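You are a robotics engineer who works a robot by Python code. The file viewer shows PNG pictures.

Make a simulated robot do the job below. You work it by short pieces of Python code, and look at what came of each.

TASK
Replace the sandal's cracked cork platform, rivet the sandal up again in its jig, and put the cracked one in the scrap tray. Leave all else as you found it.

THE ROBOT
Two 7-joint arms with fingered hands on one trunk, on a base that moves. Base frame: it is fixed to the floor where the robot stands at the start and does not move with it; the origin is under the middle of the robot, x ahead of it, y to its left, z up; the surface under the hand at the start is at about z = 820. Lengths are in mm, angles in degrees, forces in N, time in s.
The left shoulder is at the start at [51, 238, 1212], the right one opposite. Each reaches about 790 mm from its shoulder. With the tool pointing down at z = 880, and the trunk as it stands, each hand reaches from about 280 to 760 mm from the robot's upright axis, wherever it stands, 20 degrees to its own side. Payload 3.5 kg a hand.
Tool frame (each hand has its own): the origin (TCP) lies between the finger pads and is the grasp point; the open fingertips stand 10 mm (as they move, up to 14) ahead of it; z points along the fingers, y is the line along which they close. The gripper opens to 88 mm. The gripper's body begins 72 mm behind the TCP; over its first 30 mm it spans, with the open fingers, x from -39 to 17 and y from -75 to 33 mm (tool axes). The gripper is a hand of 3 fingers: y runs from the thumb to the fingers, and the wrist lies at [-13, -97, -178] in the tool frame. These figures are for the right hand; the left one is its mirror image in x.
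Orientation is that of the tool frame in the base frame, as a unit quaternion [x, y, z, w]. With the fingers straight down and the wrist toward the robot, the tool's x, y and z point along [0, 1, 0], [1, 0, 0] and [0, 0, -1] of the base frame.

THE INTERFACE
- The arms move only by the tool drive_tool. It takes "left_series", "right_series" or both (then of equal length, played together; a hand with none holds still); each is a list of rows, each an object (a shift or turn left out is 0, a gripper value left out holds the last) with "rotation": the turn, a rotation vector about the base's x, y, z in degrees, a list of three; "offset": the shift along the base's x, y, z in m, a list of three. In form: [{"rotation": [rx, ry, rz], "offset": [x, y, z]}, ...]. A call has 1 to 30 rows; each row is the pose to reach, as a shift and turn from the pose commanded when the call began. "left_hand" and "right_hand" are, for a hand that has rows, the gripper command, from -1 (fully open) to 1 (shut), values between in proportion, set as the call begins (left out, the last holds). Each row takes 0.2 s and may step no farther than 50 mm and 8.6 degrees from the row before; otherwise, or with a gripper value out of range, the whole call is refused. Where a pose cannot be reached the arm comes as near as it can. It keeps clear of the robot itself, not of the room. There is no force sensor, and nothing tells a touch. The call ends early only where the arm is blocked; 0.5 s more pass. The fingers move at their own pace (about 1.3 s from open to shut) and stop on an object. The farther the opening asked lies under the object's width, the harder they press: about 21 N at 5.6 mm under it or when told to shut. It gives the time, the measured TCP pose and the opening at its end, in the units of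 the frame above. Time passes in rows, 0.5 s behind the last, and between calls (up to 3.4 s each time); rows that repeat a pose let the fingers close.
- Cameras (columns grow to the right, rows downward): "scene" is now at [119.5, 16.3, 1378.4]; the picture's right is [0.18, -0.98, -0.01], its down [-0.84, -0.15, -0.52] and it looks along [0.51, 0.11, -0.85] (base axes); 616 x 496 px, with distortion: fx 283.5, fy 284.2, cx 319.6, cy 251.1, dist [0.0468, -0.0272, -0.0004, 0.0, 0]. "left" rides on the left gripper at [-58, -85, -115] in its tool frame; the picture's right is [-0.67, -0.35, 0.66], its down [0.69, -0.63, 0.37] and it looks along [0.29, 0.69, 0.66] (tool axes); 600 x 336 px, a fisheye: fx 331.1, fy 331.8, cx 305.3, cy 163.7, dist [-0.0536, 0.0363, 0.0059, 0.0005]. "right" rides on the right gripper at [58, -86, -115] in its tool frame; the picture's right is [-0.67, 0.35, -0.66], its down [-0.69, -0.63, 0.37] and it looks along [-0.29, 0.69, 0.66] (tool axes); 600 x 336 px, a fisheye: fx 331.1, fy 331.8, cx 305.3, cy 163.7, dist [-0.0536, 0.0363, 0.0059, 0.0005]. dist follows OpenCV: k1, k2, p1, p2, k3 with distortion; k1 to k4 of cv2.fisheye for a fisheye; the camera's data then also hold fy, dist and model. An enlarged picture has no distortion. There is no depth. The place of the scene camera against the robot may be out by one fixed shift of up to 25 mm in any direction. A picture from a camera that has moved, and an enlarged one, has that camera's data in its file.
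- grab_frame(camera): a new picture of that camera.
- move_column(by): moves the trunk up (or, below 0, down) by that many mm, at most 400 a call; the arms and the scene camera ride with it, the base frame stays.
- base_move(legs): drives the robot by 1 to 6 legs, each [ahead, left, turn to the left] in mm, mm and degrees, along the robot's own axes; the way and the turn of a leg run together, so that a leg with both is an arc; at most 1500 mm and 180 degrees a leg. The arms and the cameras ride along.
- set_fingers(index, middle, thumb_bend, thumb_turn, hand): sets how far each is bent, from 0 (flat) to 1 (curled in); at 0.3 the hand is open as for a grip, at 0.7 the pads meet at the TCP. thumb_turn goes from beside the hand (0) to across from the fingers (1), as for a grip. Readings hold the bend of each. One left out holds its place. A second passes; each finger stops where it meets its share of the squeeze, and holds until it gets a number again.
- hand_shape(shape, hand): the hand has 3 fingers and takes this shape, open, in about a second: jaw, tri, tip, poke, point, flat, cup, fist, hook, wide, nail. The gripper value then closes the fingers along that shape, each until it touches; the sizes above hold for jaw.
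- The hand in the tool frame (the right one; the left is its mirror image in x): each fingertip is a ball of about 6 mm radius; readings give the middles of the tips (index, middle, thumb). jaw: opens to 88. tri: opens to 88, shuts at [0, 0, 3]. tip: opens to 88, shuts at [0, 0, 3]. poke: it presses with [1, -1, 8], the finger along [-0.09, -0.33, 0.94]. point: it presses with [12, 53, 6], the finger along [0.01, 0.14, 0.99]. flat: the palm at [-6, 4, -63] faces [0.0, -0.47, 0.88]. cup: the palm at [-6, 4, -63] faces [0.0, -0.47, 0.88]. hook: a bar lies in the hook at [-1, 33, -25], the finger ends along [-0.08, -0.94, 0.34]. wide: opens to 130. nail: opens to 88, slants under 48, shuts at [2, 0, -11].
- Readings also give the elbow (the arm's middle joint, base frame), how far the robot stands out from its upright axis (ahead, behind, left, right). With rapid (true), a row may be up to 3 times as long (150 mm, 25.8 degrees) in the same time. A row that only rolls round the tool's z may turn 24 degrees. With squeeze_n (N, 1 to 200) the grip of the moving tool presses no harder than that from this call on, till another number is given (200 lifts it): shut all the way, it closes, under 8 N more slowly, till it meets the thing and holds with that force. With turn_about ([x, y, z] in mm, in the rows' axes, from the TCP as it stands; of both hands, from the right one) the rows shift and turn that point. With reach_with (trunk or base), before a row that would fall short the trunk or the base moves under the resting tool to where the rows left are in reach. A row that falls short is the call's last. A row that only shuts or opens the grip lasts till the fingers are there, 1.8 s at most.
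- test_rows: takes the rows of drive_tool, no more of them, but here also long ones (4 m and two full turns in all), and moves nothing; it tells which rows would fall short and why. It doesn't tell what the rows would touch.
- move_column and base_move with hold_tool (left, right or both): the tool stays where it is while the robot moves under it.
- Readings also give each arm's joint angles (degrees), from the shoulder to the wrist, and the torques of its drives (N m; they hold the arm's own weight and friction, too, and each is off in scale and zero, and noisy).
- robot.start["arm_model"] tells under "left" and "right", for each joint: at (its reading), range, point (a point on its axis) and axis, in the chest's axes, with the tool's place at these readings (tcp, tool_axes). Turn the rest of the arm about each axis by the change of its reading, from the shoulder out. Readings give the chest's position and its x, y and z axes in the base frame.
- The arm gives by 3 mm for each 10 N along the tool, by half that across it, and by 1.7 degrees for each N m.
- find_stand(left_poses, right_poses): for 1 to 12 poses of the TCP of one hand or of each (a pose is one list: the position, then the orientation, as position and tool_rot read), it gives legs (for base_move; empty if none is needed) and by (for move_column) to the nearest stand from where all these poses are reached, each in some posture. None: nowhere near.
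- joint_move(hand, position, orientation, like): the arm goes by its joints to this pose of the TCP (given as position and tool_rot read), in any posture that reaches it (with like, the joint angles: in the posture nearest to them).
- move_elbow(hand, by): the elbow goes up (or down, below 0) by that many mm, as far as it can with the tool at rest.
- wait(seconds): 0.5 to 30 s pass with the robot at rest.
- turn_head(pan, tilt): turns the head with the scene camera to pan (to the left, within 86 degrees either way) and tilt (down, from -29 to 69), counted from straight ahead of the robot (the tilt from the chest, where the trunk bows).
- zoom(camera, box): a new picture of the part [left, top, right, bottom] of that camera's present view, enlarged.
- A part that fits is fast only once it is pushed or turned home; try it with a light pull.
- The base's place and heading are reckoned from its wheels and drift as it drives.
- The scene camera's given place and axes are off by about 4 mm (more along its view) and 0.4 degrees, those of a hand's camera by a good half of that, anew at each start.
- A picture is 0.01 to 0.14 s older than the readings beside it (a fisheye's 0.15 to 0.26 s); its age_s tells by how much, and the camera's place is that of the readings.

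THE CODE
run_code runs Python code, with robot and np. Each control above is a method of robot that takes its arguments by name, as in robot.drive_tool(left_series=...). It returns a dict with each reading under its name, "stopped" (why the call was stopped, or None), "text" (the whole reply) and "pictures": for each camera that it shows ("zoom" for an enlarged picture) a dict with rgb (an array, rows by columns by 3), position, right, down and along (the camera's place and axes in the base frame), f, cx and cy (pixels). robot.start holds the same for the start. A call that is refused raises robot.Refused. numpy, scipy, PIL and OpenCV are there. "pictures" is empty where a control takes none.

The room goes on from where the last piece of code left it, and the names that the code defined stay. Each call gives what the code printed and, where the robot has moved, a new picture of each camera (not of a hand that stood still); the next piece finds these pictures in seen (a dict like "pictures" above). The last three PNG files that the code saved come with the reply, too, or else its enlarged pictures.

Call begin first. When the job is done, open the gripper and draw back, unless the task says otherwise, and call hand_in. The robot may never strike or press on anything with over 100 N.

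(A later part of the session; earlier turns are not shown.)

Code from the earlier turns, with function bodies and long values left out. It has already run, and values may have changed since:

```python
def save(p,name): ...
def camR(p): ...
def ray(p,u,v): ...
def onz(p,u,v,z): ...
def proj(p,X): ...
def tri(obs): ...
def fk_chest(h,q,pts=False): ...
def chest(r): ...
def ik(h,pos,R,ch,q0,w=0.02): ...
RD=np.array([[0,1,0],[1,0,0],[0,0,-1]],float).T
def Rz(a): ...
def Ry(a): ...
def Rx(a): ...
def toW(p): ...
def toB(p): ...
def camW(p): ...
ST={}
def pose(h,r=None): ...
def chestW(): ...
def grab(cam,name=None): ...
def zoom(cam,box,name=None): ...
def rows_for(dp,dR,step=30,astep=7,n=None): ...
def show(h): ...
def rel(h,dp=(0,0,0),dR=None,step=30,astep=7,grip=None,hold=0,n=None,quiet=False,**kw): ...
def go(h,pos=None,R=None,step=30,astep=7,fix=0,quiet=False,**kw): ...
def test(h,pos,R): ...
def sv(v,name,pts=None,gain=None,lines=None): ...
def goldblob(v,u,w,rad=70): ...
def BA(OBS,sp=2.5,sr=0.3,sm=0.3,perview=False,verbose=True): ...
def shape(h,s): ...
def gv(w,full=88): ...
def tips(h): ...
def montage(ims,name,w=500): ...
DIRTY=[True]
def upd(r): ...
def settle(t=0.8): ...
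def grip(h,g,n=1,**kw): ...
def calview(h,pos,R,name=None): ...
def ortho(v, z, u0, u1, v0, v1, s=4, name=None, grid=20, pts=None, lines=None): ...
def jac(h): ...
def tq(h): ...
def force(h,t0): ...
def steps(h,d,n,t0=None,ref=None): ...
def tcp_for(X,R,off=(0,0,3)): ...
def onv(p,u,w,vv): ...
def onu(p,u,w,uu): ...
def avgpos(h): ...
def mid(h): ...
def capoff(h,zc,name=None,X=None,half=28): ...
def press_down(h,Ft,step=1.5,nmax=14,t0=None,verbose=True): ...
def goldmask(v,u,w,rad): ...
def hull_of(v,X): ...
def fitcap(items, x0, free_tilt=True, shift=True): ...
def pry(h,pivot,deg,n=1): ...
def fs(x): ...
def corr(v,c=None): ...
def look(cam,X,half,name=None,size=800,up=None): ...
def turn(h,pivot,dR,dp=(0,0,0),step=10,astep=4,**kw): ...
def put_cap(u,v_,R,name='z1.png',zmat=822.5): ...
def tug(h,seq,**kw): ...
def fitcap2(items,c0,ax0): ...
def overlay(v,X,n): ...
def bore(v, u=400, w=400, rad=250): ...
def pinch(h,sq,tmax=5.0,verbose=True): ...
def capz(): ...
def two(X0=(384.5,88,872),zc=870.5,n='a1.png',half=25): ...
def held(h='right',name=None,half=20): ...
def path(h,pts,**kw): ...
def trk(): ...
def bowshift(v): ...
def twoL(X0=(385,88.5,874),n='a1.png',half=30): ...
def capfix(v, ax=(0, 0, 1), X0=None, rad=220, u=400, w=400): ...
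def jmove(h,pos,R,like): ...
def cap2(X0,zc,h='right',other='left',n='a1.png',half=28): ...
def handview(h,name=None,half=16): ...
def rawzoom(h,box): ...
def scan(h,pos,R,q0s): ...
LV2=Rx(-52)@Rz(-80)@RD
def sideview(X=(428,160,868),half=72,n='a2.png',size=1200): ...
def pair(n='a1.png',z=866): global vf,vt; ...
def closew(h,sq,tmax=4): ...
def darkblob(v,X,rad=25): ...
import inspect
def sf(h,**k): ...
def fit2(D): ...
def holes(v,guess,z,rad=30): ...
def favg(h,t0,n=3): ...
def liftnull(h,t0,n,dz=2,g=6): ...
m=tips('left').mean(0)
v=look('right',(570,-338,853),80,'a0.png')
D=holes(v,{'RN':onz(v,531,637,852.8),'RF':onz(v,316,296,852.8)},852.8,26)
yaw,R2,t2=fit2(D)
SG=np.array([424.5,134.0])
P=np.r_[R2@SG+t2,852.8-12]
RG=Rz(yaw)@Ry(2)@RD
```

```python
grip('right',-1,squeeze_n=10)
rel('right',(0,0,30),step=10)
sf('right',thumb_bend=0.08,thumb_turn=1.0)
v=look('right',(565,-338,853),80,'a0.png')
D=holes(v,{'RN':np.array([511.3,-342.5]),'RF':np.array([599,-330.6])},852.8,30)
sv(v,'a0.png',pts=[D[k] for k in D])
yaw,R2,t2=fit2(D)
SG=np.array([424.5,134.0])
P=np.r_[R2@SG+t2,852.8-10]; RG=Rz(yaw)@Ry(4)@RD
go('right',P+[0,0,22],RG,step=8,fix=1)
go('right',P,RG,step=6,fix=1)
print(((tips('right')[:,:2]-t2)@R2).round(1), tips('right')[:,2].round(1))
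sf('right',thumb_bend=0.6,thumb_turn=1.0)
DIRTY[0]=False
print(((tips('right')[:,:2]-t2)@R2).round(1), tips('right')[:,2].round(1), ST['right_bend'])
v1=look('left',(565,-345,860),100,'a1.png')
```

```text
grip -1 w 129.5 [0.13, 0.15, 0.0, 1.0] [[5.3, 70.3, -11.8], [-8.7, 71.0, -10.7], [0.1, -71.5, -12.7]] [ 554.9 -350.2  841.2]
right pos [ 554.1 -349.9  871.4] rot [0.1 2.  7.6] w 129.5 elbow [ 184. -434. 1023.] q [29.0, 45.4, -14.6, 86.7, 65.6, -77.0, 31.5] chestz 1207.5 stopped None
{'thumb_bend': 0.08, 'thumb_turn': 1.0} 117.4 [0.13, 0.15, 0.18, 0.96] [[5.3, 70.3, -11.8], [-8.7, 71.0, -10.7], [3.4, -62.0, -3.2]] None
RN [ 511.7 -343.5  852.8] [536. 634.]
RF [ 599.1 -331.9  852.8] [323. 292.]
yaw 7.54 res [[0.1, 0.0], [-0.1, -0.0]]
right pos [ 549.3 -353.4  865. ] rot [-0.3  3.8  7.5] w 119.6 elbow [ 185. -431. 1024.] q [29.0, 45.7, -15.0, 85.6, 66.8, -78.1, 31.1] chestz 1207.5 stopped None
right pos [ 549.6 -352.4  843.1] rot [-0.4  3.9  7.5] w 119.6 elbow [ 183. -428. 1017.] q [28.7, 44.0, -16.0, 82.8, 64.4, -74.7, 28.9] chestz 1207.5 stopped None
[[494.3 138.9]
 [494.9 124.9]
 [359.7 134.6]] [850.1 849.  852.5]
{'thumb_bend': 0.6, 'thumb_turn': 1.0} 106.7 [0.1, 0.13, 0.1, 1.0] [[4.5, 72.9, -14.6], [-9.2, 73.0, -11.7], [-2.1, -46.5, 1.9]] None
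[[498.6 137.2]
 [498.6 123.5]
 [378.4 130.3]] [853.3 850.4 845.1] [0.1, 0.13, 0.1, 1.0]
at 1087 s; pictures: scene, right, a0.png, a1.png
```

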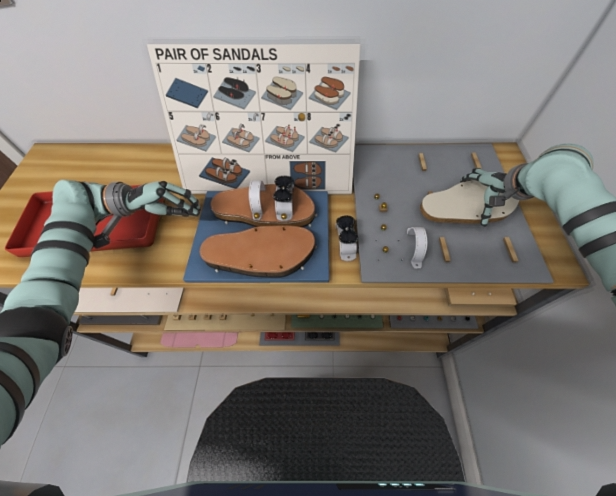

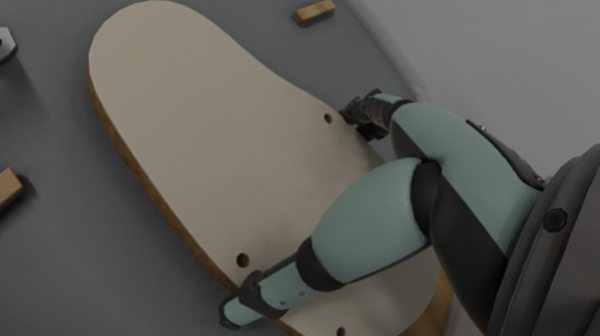

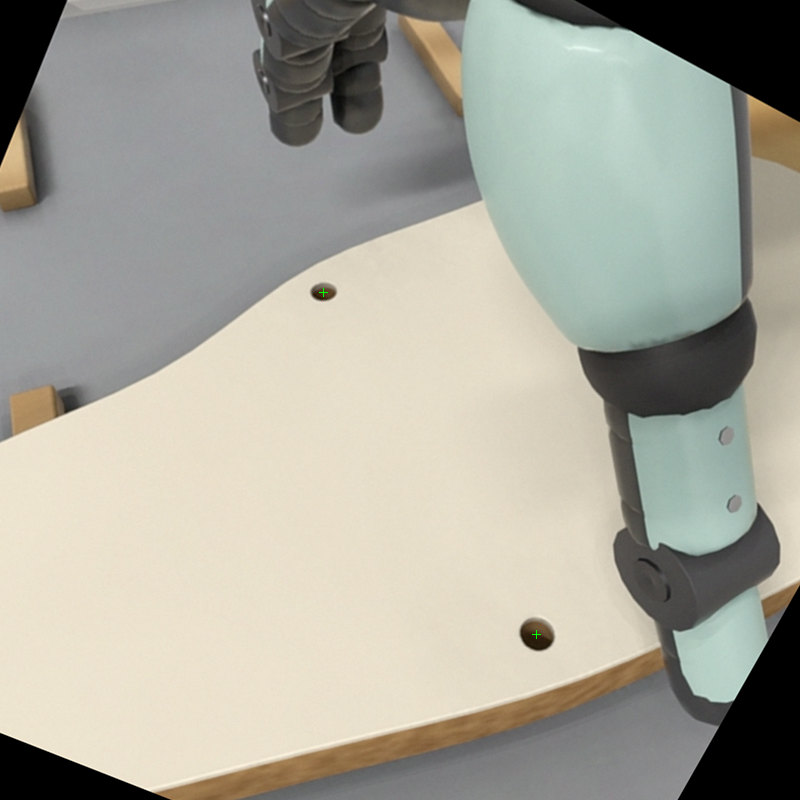

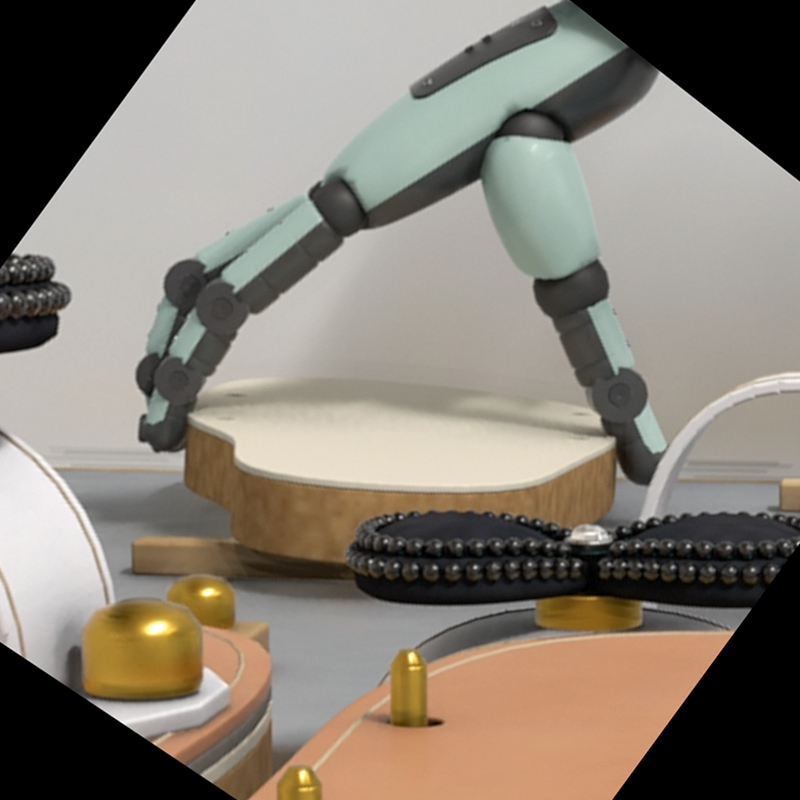

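```python
t0r=tq('right')
rel('right',(0,0,7),step=3,hold=1)
DIRTY[0]=False
v1=look('left',(565,-345,860),100,'a0.png')
print(ST['right_gripper_width'],ST['right_fingertips'],force('right',t0r).round(1))
upd(robot.wait(seconds=3)); DIRTY[0]=False
v2=look('left',(565,-345,860),100,'a1.png')
print(ST['right_gripper_width'],ST['right_fingertips'])
```

```text
right pos [ 552.1 -350.9  852. ] rot [-0.3  4.   7.6] w 96.9 elbow [ 183. -429. 1021.] q [29.1, 44.6, -15.7, 83.7, 65.3, -76.1, 29.8] chestz 1206.4 stopped None
96.9 [[4.9, 69.8, -12.0], [-8.9, 71.7, -12.5], [-1.5, -41.6, 4.3]] [ 0.9  1.8 -0.6]
95.5 [[4.2, 69.4, -11.6], [-9.2, 70.0, -12.3], [-1.2, -38.8, 3.8]]
at 1096 s; pictures: scene, right, a0.png, a1.png
```

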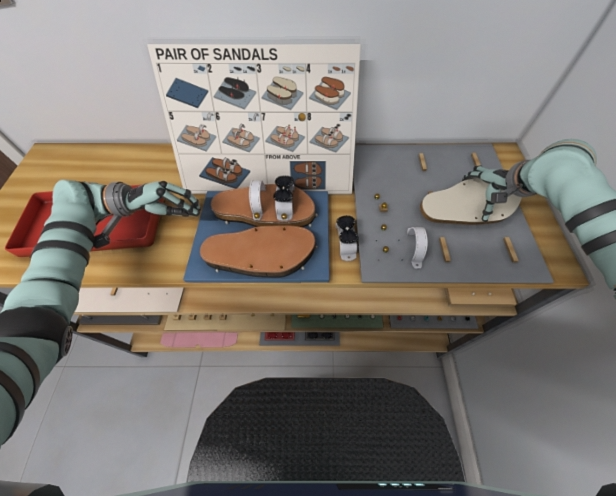

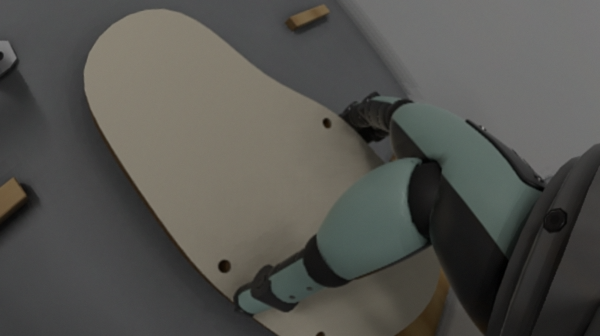

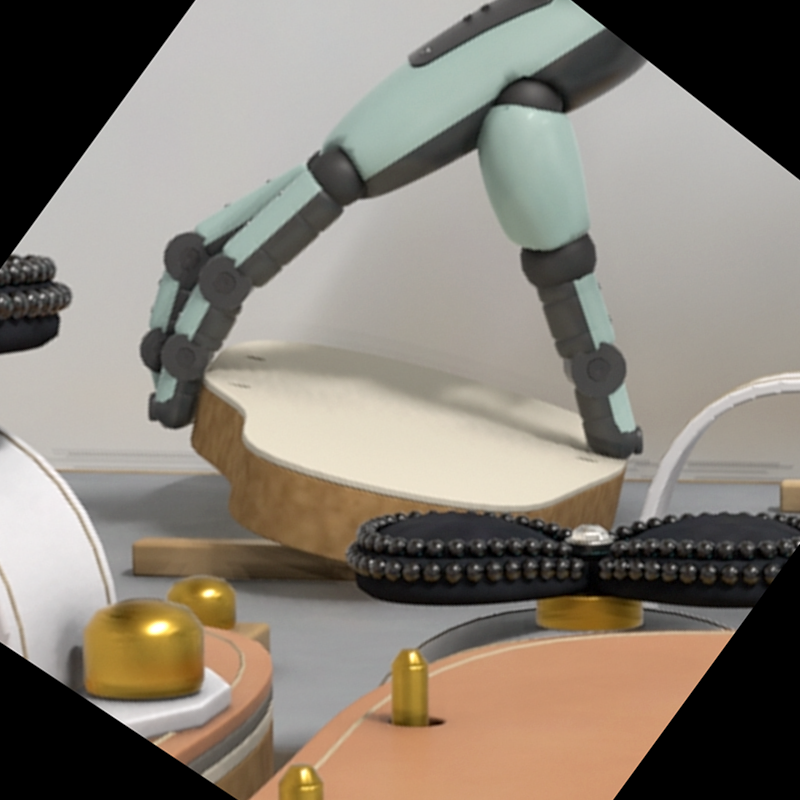

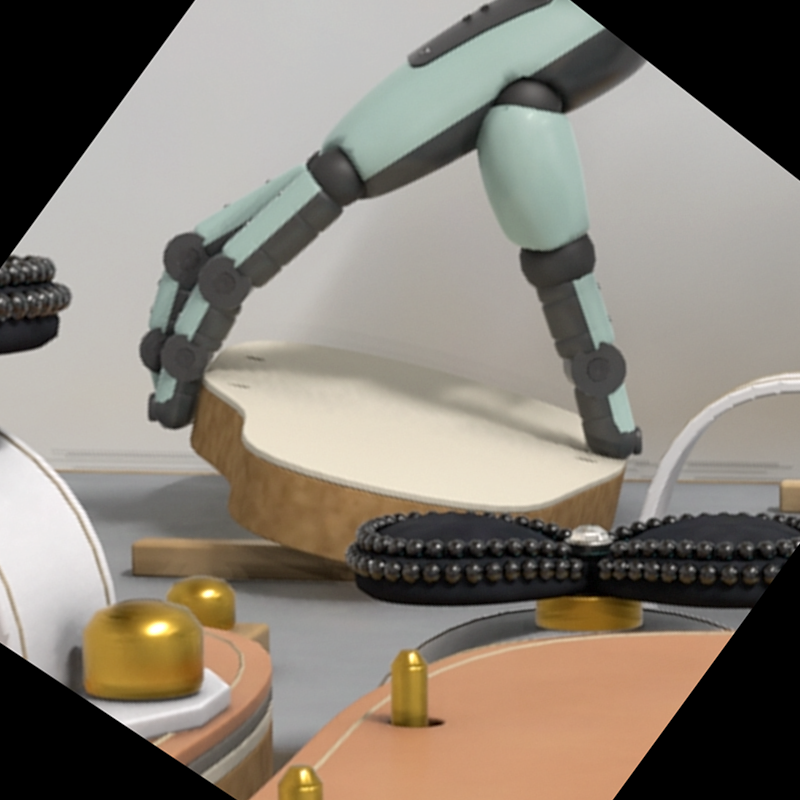

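```python
rel('right',(1,0,-3),step=3)
sf('right',thumb_bend=0.1,thumb_turn=1.0)
rel('right',(3,0,-3),step=3)
DIRTY[0]=False
v1=look('left',(565,-345,860),100,'a0.png')
grip('right',-1,squeeze_n=10)
rel('right',(3,0,32),step=10)
v2=look('left',(565,-345,860),100,'a1.png')
v=look('right',(570,-338,853),80,'a2.png')
```

```text
right pos [ 551.7 -352.4  852. ] rot [-0.6  4.3  7.6] w 96.3 elbow [ 188. -428. 1019.] q [29.4, 44.5, -15.9, 83.1, 65.5, -76.2, 29.5] chestz 1206.8 stopped None
{'thumb_bend': 0.1, 'thumb_turn': 1.0} 110.5 [0.13, 0.16, 0.2, 0.98] [[4.2, 69.4, -11.6], [-9.4, 70.5, -10.4], [5.2, -54.8, -1.1]] None
right pos [ 555.2 -351.9  844.3] rot [-0.4  4.   7.6] w 107.4 elbow [ 187. -426. 1020.] q [29.4, 43.9, -16.1, 81.9, 64.7, -74.8, 28.5] chestz 1206.8 stopped None
grip -1 w 129.7 [0.13, 0.15, 0.0, 1.0] [[4.8, 71.5, -13.2], [-9.4, 71.0, -11.0], [0.2, -69.6, -13.0]] [ 553.5 -352.3  843.9]
right pos [ 557.7 -352.7  876.1] rot [-0.4  4.   7.6] w 129.7 elbow [ 190. -431. 1027.] q [31.0, 45.1, -14.1, 84.9, 67.6, -80.7, 31.5] chestz 1207.4 stopped None
at 1111 s; pictures: scene, right, a0.png, a1.png, a2.png
```

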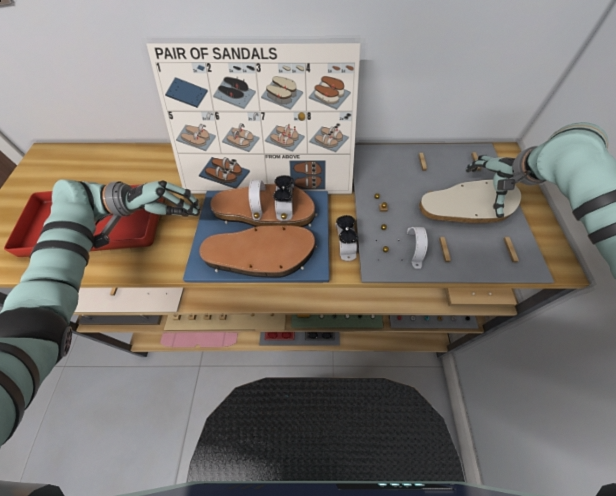

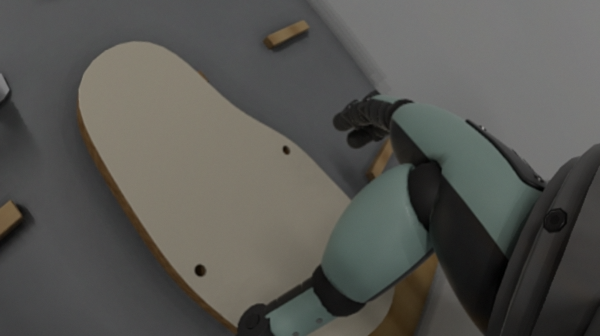

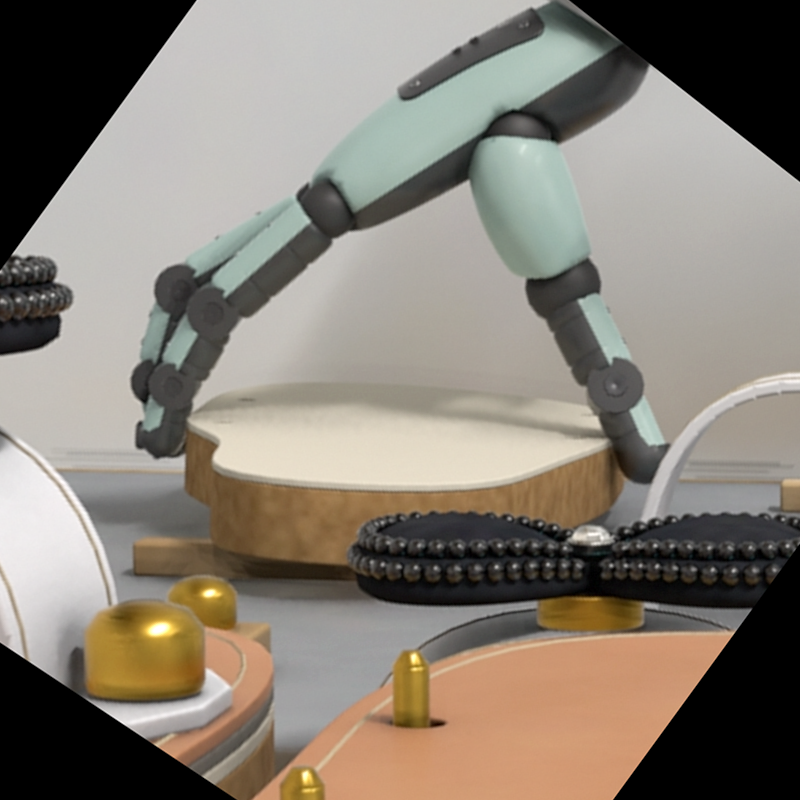

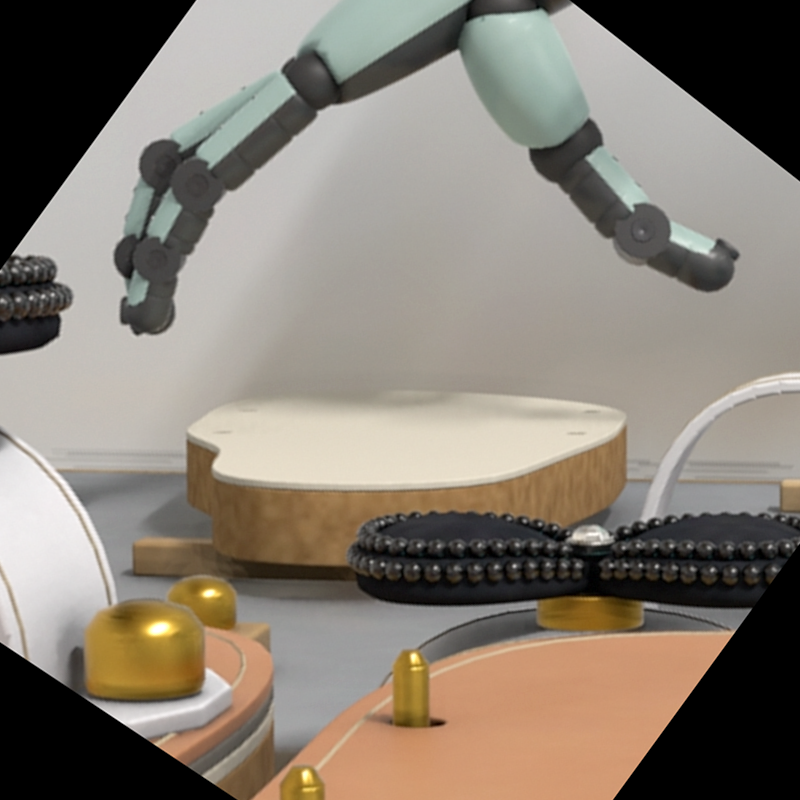

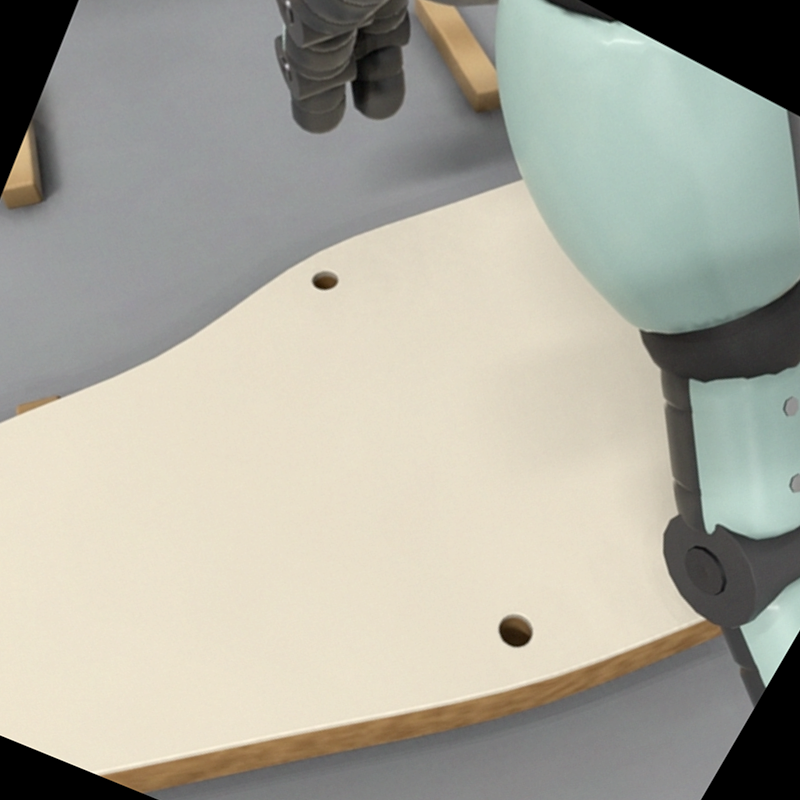

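```python
rel('right',(0,0,50),step=20)
shape('right','jaw')
print(ST['stands out'],ST['robot x, y, heading'],ST['chest position'],ST['chest axes'])
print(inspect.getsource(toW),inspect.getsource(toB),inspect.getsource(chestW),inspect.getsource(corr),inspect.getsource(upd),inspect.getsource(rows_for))
c0,C0=chestW(); b0=toW(np.r_[ST['robot x, y, heading'][:2],0]); print(c0,b0)
def ch_rot(a,dz=0):
    R=Rz(a); return (R@(c0-b0)+b0+[0,0,dz], R@C0)
RL=Rx(-20)@RD
for a in (0,-15,-25):
    print('base',a); ch=ch_rot(a)
    ql=[10,30,0,100,60,-80,50]; qr=[30,20,-20,90,50,-80,40]
    for nm,com in (('jig',(431.4,132.7,855)),('mid',(433,-100,915)),('near',(435,-345,846)),('new',(566,-345,846))):
        com=np.array(com); 
        ql,e1,e2,Pl=ik('left',com+[-3,72,0],RL,ch,ql); qr,f1,f2,Pr=ik('right',com+[9,-91,0],RD,ch,qr)
        print(' ',nm,'L',ql.round(0),round(e1,1),Pl[3].round(0),'R',qr.round(0),round(f1,1),Pr[3].round(0))
```

```text
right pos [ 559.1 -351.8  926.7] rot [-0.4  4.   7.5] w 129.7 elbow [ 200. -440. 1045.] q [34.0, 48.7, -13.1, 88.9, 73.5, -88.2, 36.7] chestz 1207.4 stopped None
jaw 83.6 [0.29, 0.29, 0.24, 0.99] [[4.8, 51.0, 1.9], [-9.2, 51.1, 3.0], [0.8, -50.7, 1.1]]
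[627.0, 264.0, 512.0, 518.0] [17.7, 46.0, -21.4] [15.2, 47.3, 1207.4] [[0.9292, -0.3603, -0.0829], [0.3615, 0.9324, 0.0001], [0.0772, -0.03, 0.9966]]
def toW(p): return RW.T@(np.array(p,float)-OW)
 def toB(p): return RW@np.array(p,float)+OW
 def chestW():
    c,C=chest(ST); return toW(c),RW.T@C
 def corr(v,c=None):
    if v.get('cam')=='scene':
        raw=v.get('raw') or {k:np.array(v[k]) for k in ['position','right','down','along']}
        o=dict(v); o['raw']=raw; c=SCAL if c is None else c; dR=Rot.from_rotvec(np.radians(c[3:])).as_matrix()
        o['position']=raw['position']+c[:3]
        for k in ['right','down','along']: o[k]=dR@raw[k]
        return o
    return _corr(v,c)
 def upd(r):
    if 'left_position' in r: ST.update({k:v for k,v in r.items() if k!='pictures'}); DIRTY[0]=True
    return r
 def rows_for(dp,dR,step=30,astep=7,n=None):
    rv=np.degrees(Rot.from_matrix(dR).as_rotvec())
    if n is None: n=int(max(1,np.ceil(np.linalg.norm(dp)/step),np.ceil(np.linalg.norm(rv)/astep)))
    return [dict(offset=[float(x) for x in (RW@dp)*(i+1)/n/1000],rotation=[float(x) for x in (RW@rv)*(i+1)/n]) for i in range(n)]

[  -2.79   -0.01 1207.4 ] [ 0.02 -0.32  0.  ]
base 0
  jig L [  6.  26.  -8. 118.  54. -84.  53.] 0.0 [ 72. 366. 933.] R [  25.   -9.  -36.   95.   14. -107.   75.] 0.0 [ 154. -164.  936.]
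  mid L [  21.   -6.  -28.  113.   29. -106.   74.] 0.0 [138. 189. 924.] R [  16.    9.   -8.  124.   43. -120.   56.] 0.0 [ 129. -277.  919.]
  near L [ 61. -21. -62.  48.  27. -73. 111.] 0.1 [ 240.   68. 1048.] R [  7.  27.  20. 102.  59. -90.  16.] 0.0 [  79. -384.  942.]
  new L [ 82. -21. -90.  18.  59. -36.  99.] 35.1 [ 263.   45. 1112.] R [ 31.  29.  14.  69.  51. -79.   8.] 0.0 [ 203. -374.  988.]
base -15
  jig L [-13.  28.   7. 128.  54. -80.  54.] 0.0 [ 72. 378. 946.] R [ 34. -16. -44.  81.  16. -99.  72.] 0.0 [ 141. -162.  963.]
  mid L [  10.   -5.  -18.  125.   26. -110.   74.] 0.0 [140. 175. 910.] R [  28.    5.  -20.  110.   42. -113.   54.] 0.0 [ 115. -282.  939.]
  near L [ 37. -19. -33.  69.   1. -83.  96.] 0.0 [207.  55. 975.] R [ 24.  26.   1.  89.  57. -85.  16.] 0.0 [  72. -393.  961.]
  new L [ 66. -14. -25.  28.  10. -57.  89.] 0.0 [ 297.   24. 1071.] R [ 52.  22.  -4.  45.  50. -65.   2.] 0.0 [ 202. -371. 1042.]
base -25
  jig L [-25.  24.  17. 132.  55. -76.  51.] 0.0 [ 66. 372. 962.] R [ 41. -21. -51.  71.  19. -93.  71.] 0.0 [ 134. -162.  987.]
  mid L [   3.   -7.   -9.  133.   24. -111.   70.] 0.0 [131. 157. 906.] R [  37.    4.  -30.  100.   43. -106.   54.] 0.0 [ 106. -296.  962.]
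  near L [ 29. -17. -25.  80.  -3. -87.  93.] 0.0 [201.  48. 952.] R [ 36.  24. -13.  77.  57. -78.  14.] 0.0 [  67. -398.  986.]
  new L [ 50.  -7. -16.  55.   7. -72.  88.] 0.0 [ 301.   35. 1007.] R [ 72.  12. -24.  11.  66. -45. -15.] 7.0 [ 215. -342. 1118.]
at 1116 s; pictures: scene, right
```

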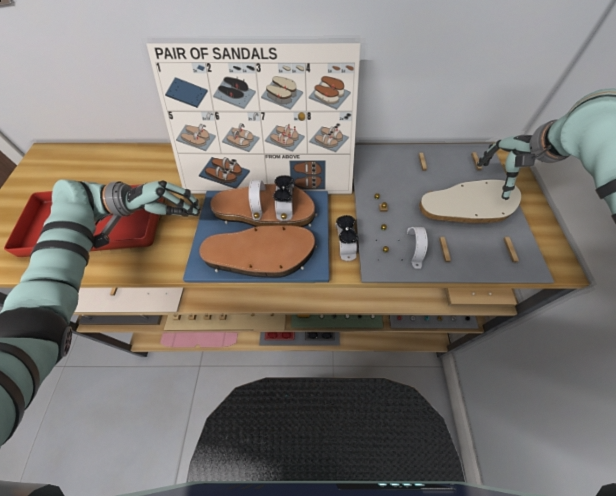

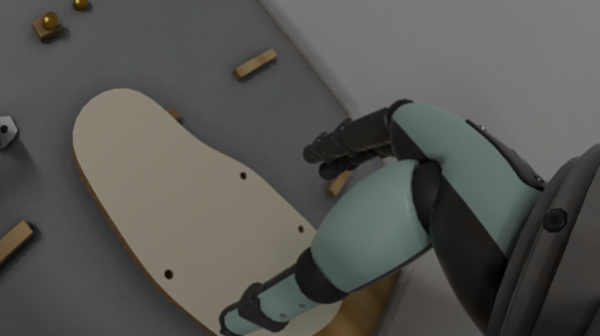

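```python
v=look('scene',(450,135,845),170)
ortho(v,844,350,540,-20,290,s=4,name='a0.png',grid=20)
```

```text
at 1120 s; pictures: scene, a0.png
```

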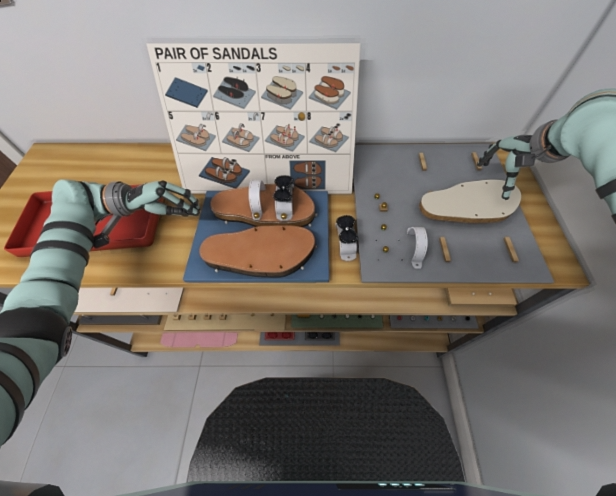

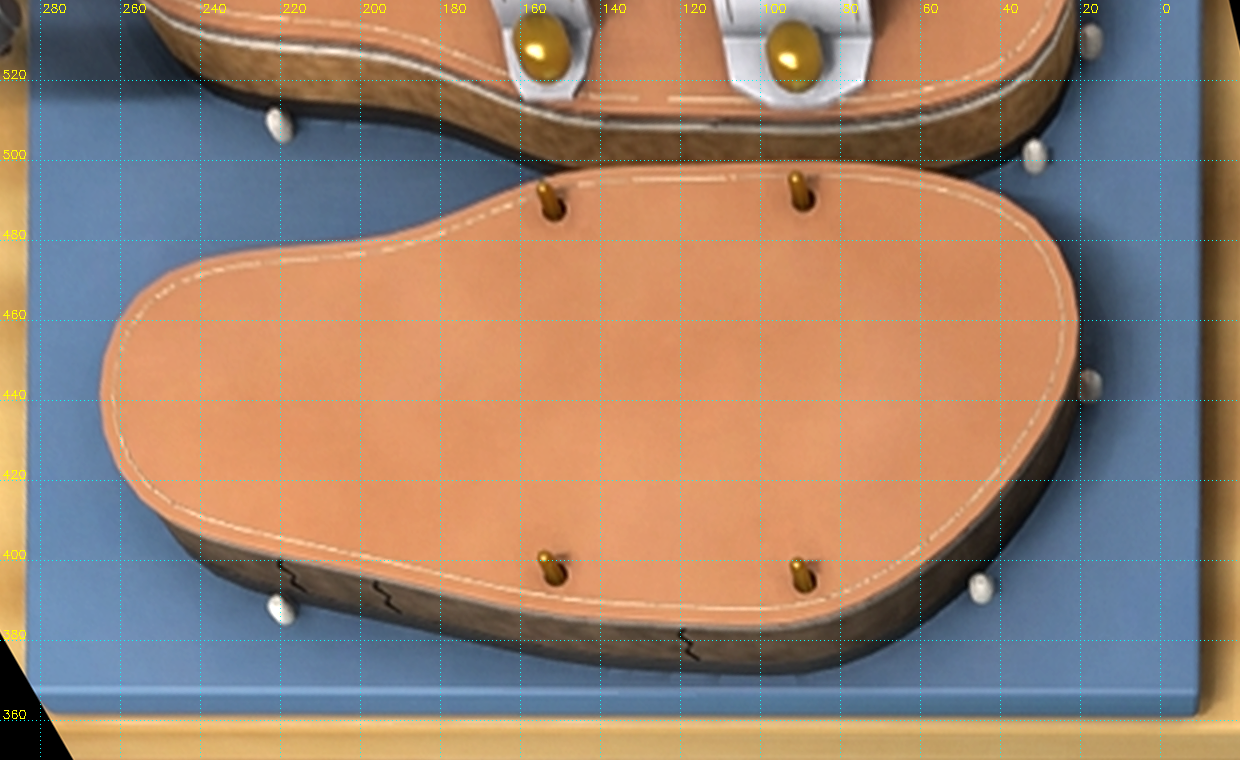

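```python
go('left',(450,260,940),Rx(-55)@Rz(-40)@RD)
RL=Ry(-3)@Rx(-20)@RD
go('left',(428,225,930),Rx(-40)@RD)
shape('left','jaw')
go('left',(427.5,204,890),RL,fix=1)
go('right',(500,-200,950),RD)
go('right',(443,0,930),RD)
RR=Ry(-2)@RD
go('right',(442,37,885),RR,step=15,fix=1)
print(tips('left').round(1)); print(tips('right').round(1))
v=look('scene',(430,125,870),150,'a0.png')
v=look('right',(470,45,865),60,'a1.png')
v=look('left',(450,195,865),70,'a2.png')
```

```text
left pos [449.4 261.9 938.2] rot [-52.6 -19.3 -36.8] w 0.0 elbow [100. 418. 964.] q [10.2, 35.5, 6.9, 89.4, 134.7, -79.3, -15.4] chestz 1206.9 stopped None
left pos [431.1 224.2 933.3] rot [-39.8  -0.1  -0.2] w 0.0 elbow [ 76. 460. 998.] q [5.7, 47.3, -5.9, 119.7, 79.4, -64.9, 57.1] chestz 1208.2 stopped None
jaw 82.1 [0.32, 0.34, 0.33, 0.98] [[-5.0, 46.9, 3.3], [10.1, 46.4, 5.1], [0.5, -45.6, 3.0]]
left pos [426.8 203.3 887.4] rot [-20.   -3.2  -0.4] w 82.6 elbow [ 91. 431. 976.] q [9.0, 41.4, -16.8, 124.5, 53.8, -77.8, 67.3] chestz 1206.8 stopped None
right pos [ 498.3 -200.8  948.7] rot [0.  0.  0.1] w 81.1 elbow [ 209. -399. 1012.] q [34.1, 39.0, -23.9, 115.2, 62.9, -110.8, 78.5] chestz 1205.7 stopped None
right pos [442.7   0.6 931.1] rot [0.  0.  0.1] w 81.1 elbow [ 248. -251.  981.] q [42.5, 11.6, -44.2, 110.1, 53.4, -132.1, 105.6] chestz 1205.9 stopped None
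right pos [441.8  36.1 884.9] rot [ 0.1 -2.1  0. ] w 81.1 elbow [ 247. -240.  983.] q [43.8, 10.2, -53.6, 101.8, 42.7, -119.4, 106.5] chestz 1206.9 stopped None
[[475.7 197.6 890.8]
 [477.9 210.4 886. ]
 [377.9 202.7 885.7]]
[[491.6  41.4 884.6]
 [491.9  27.1 883.8]
 [390.5  35.2 882.5]]
at 1143 s; pictures: scene, right, left, a0.png, a1.png, a2.png
```

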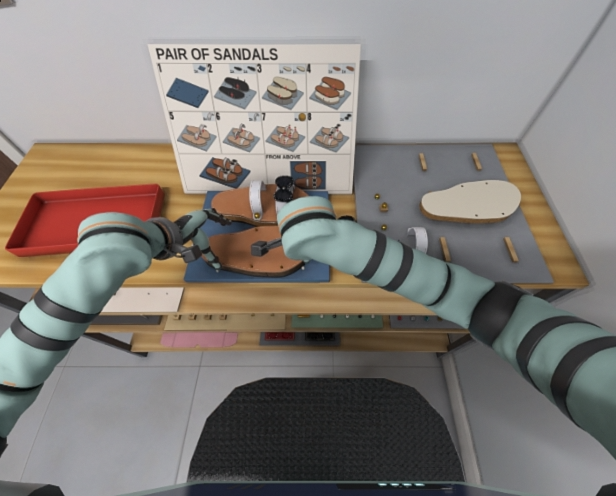

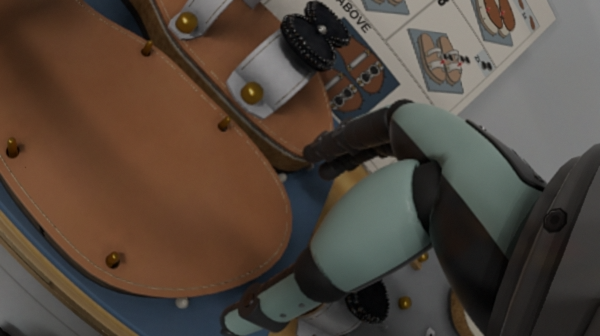

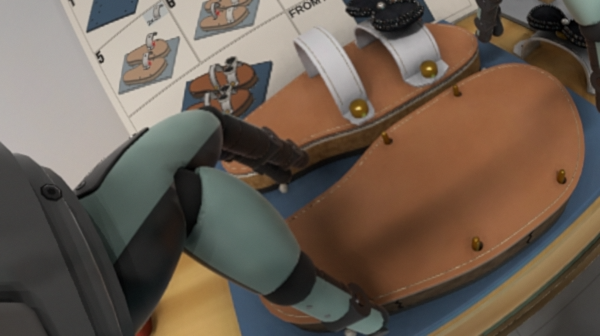

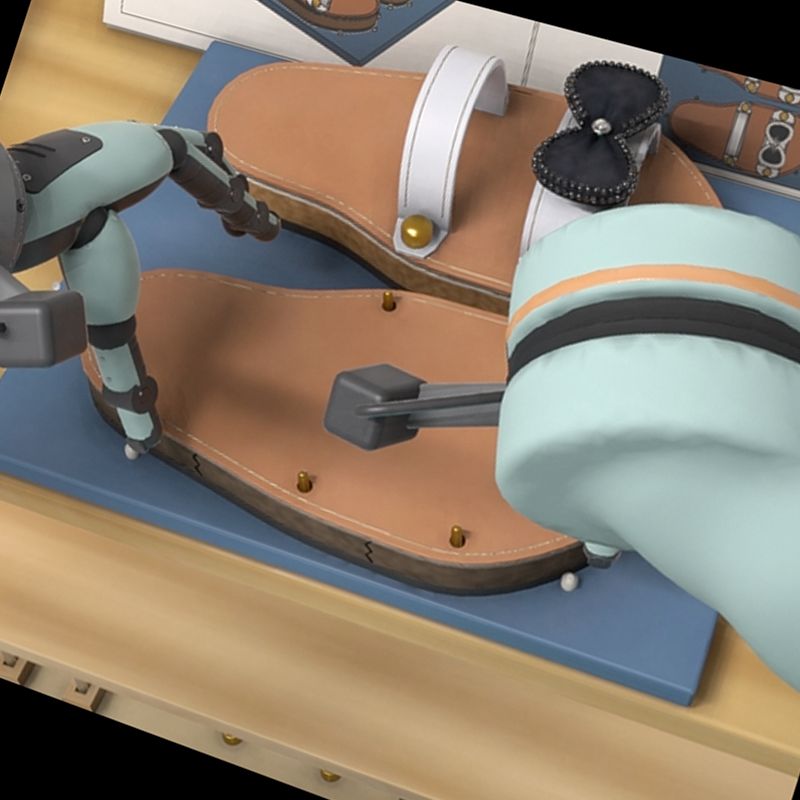

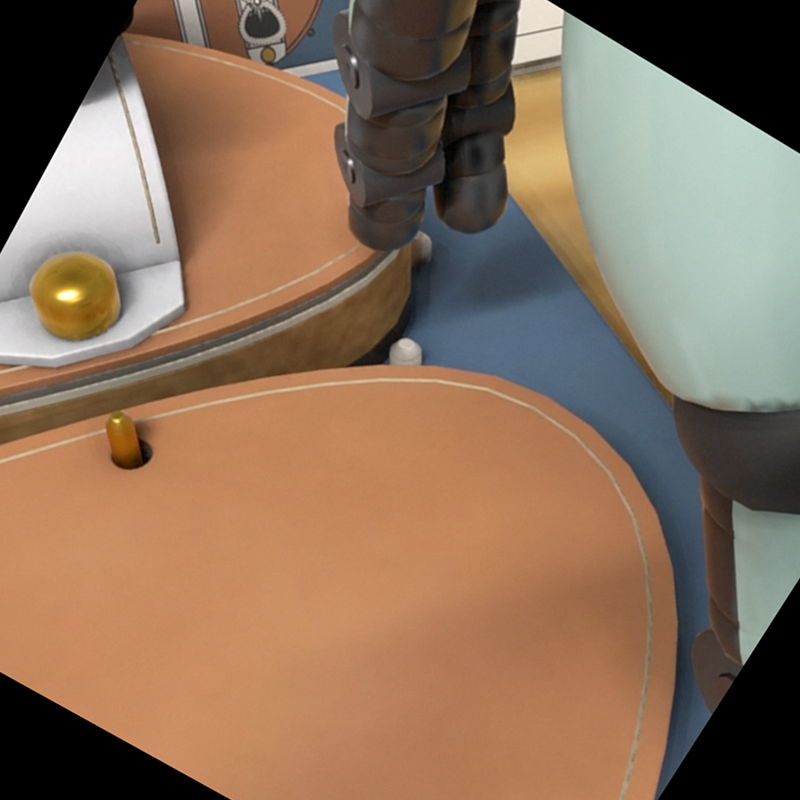

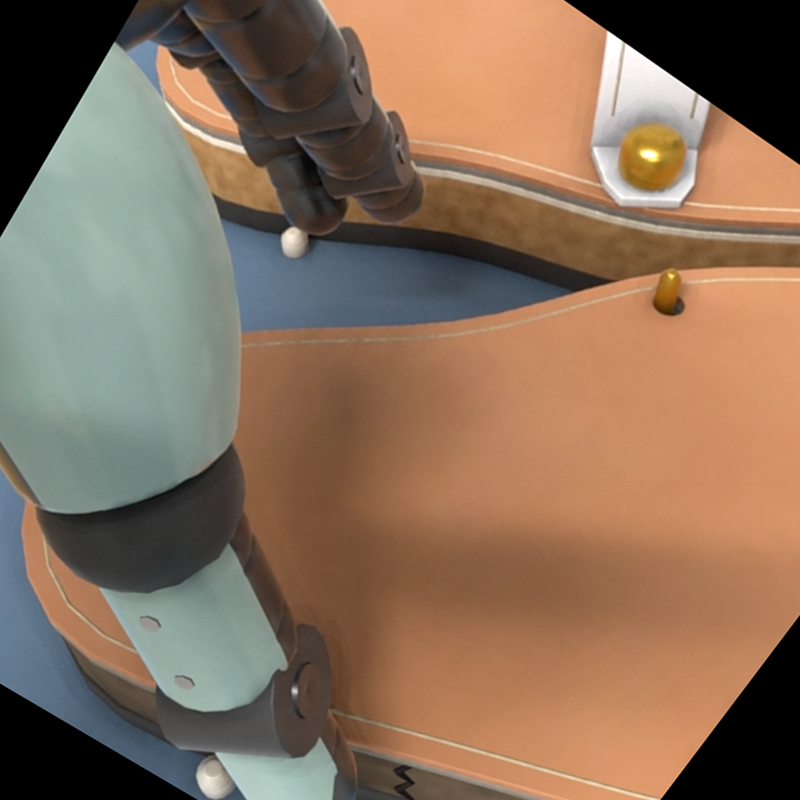

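```python
go('left',(427.5,204,857),RL,step=8,fix=2)
go('right',(441.5,37,857),RR,step=6,fix=2)
print(tips('left').round(1)); print(tips('right').round(1))
def tqavg(h,n=3):
    T=[]
    for i in range(n):
        rel(h,quiet=True); T.append(tq(h))
    return np.mean(T,0)
tL=tqavg('left',2); tR=tqavg('right',2)
v=look('right',(450,45,860),65,'a1.png')
v=look('left',(435,195,860),70,'a2.png')
```

```text
left pos [427.9 203.2 856.9] rot [-19.8  -2.9  -1.1] w 80.5 elbow [ 80. 424. 970.] q [7.2, 39.7, -18.7, 120.4, 49.6, -71.8, 62.7] chestz 1206.9 stopped None
right pos [441.2  36.9 857.7] rot [-0.1 -1.5 -0.1] w 81.1 elbow [ 247. -243.  980.] q [43.1, 10.6, -56.3, 98.3, 39.3, -113.4, 105.5] chestz 1206.9 stopped None
[[476.6 196.7 860. ]
 [477.9 209.7 854.3]
 [376.8 203.1 853.6]]
[[491.   42.1 856.8]
 [491.2  27.8 856.1]
 [389.8  36.2 855.9]]
at 1160 s; pictures: scene, right, left, a1.png, a2.png
```

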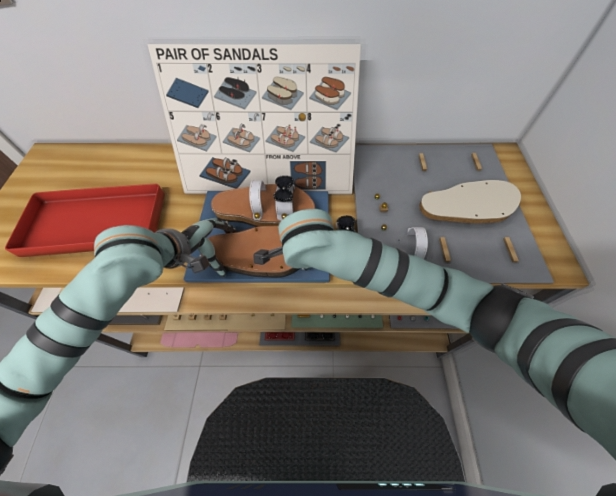

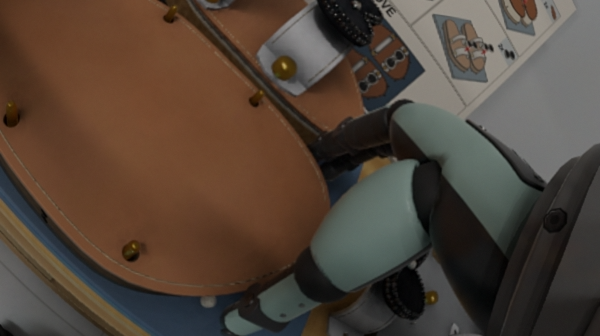

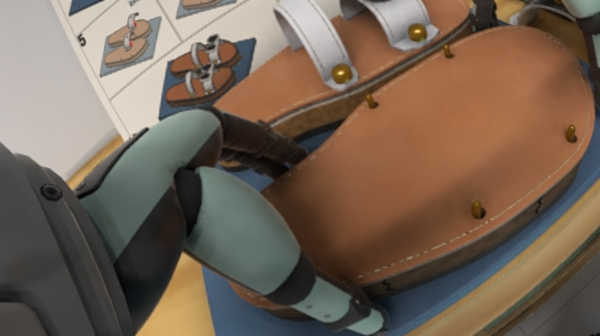

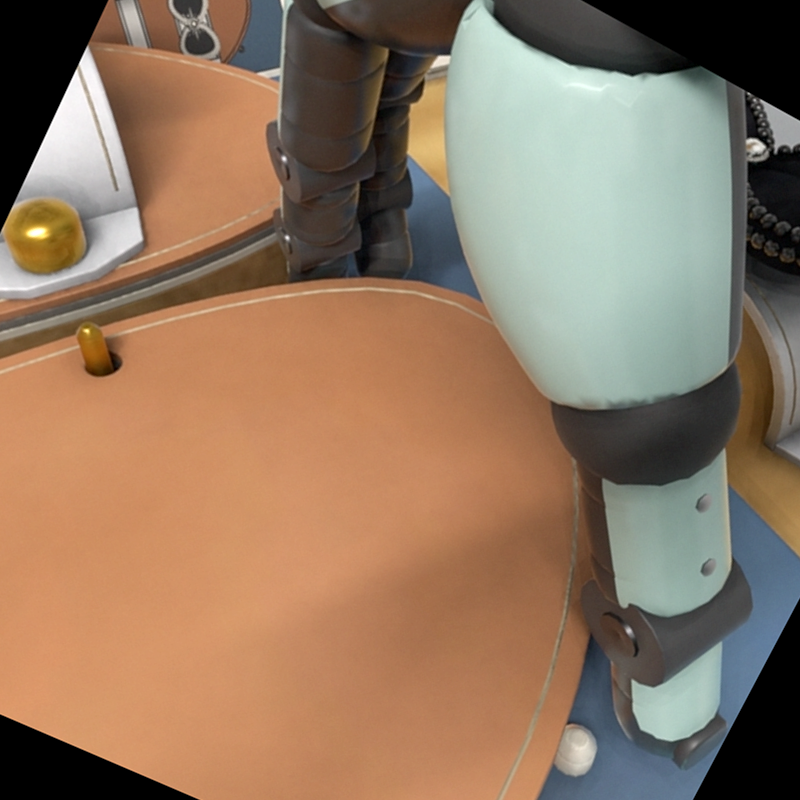

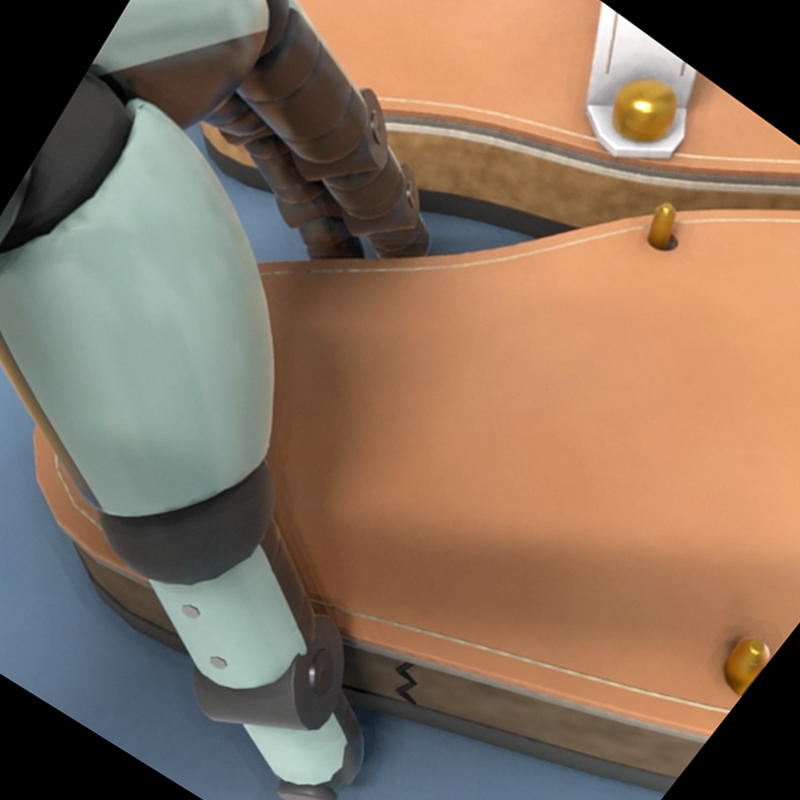

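```python
closew('left',10)
print(tips('left').round(1), favg('left',tL,1).round(1))
closew('right',4)
print(tips('right').round(1), favg('right',tR,1).round(1), force('left',tL).round(1))
DIRTY[0]=False
v=look('right',(450,60,860),75,'a1.png')
v=look('left',(435,150,860),90,'a2.png')
```

```text
close [75.0, 73.3, 73.3] [[-5.2, 43.0, 3.9], [8.7, 41.6, 2.9], [0.2, -41.7, 3.2]]
[[469.5 197.8 859.8]
 [468.5 211.2 856. ]
 [385.1 203.9 854.1]] [-0.1  0.9  0.9]
close [65.5, 65.2] [[5.3, 40.6, 3.2], [-10.1, 34.8, 3.6], [-0.8, -40.5, 2.4]]
[[482.2  41.7 856.1]
 [476.3  26.3 855.5]
 [401.   35.8 854.7]] [ 0.4 -1.4  0. ] [-1.1  2.6  1.4]
at 1168 s; pictures: scene, right, left, a1.png, a2.png
```

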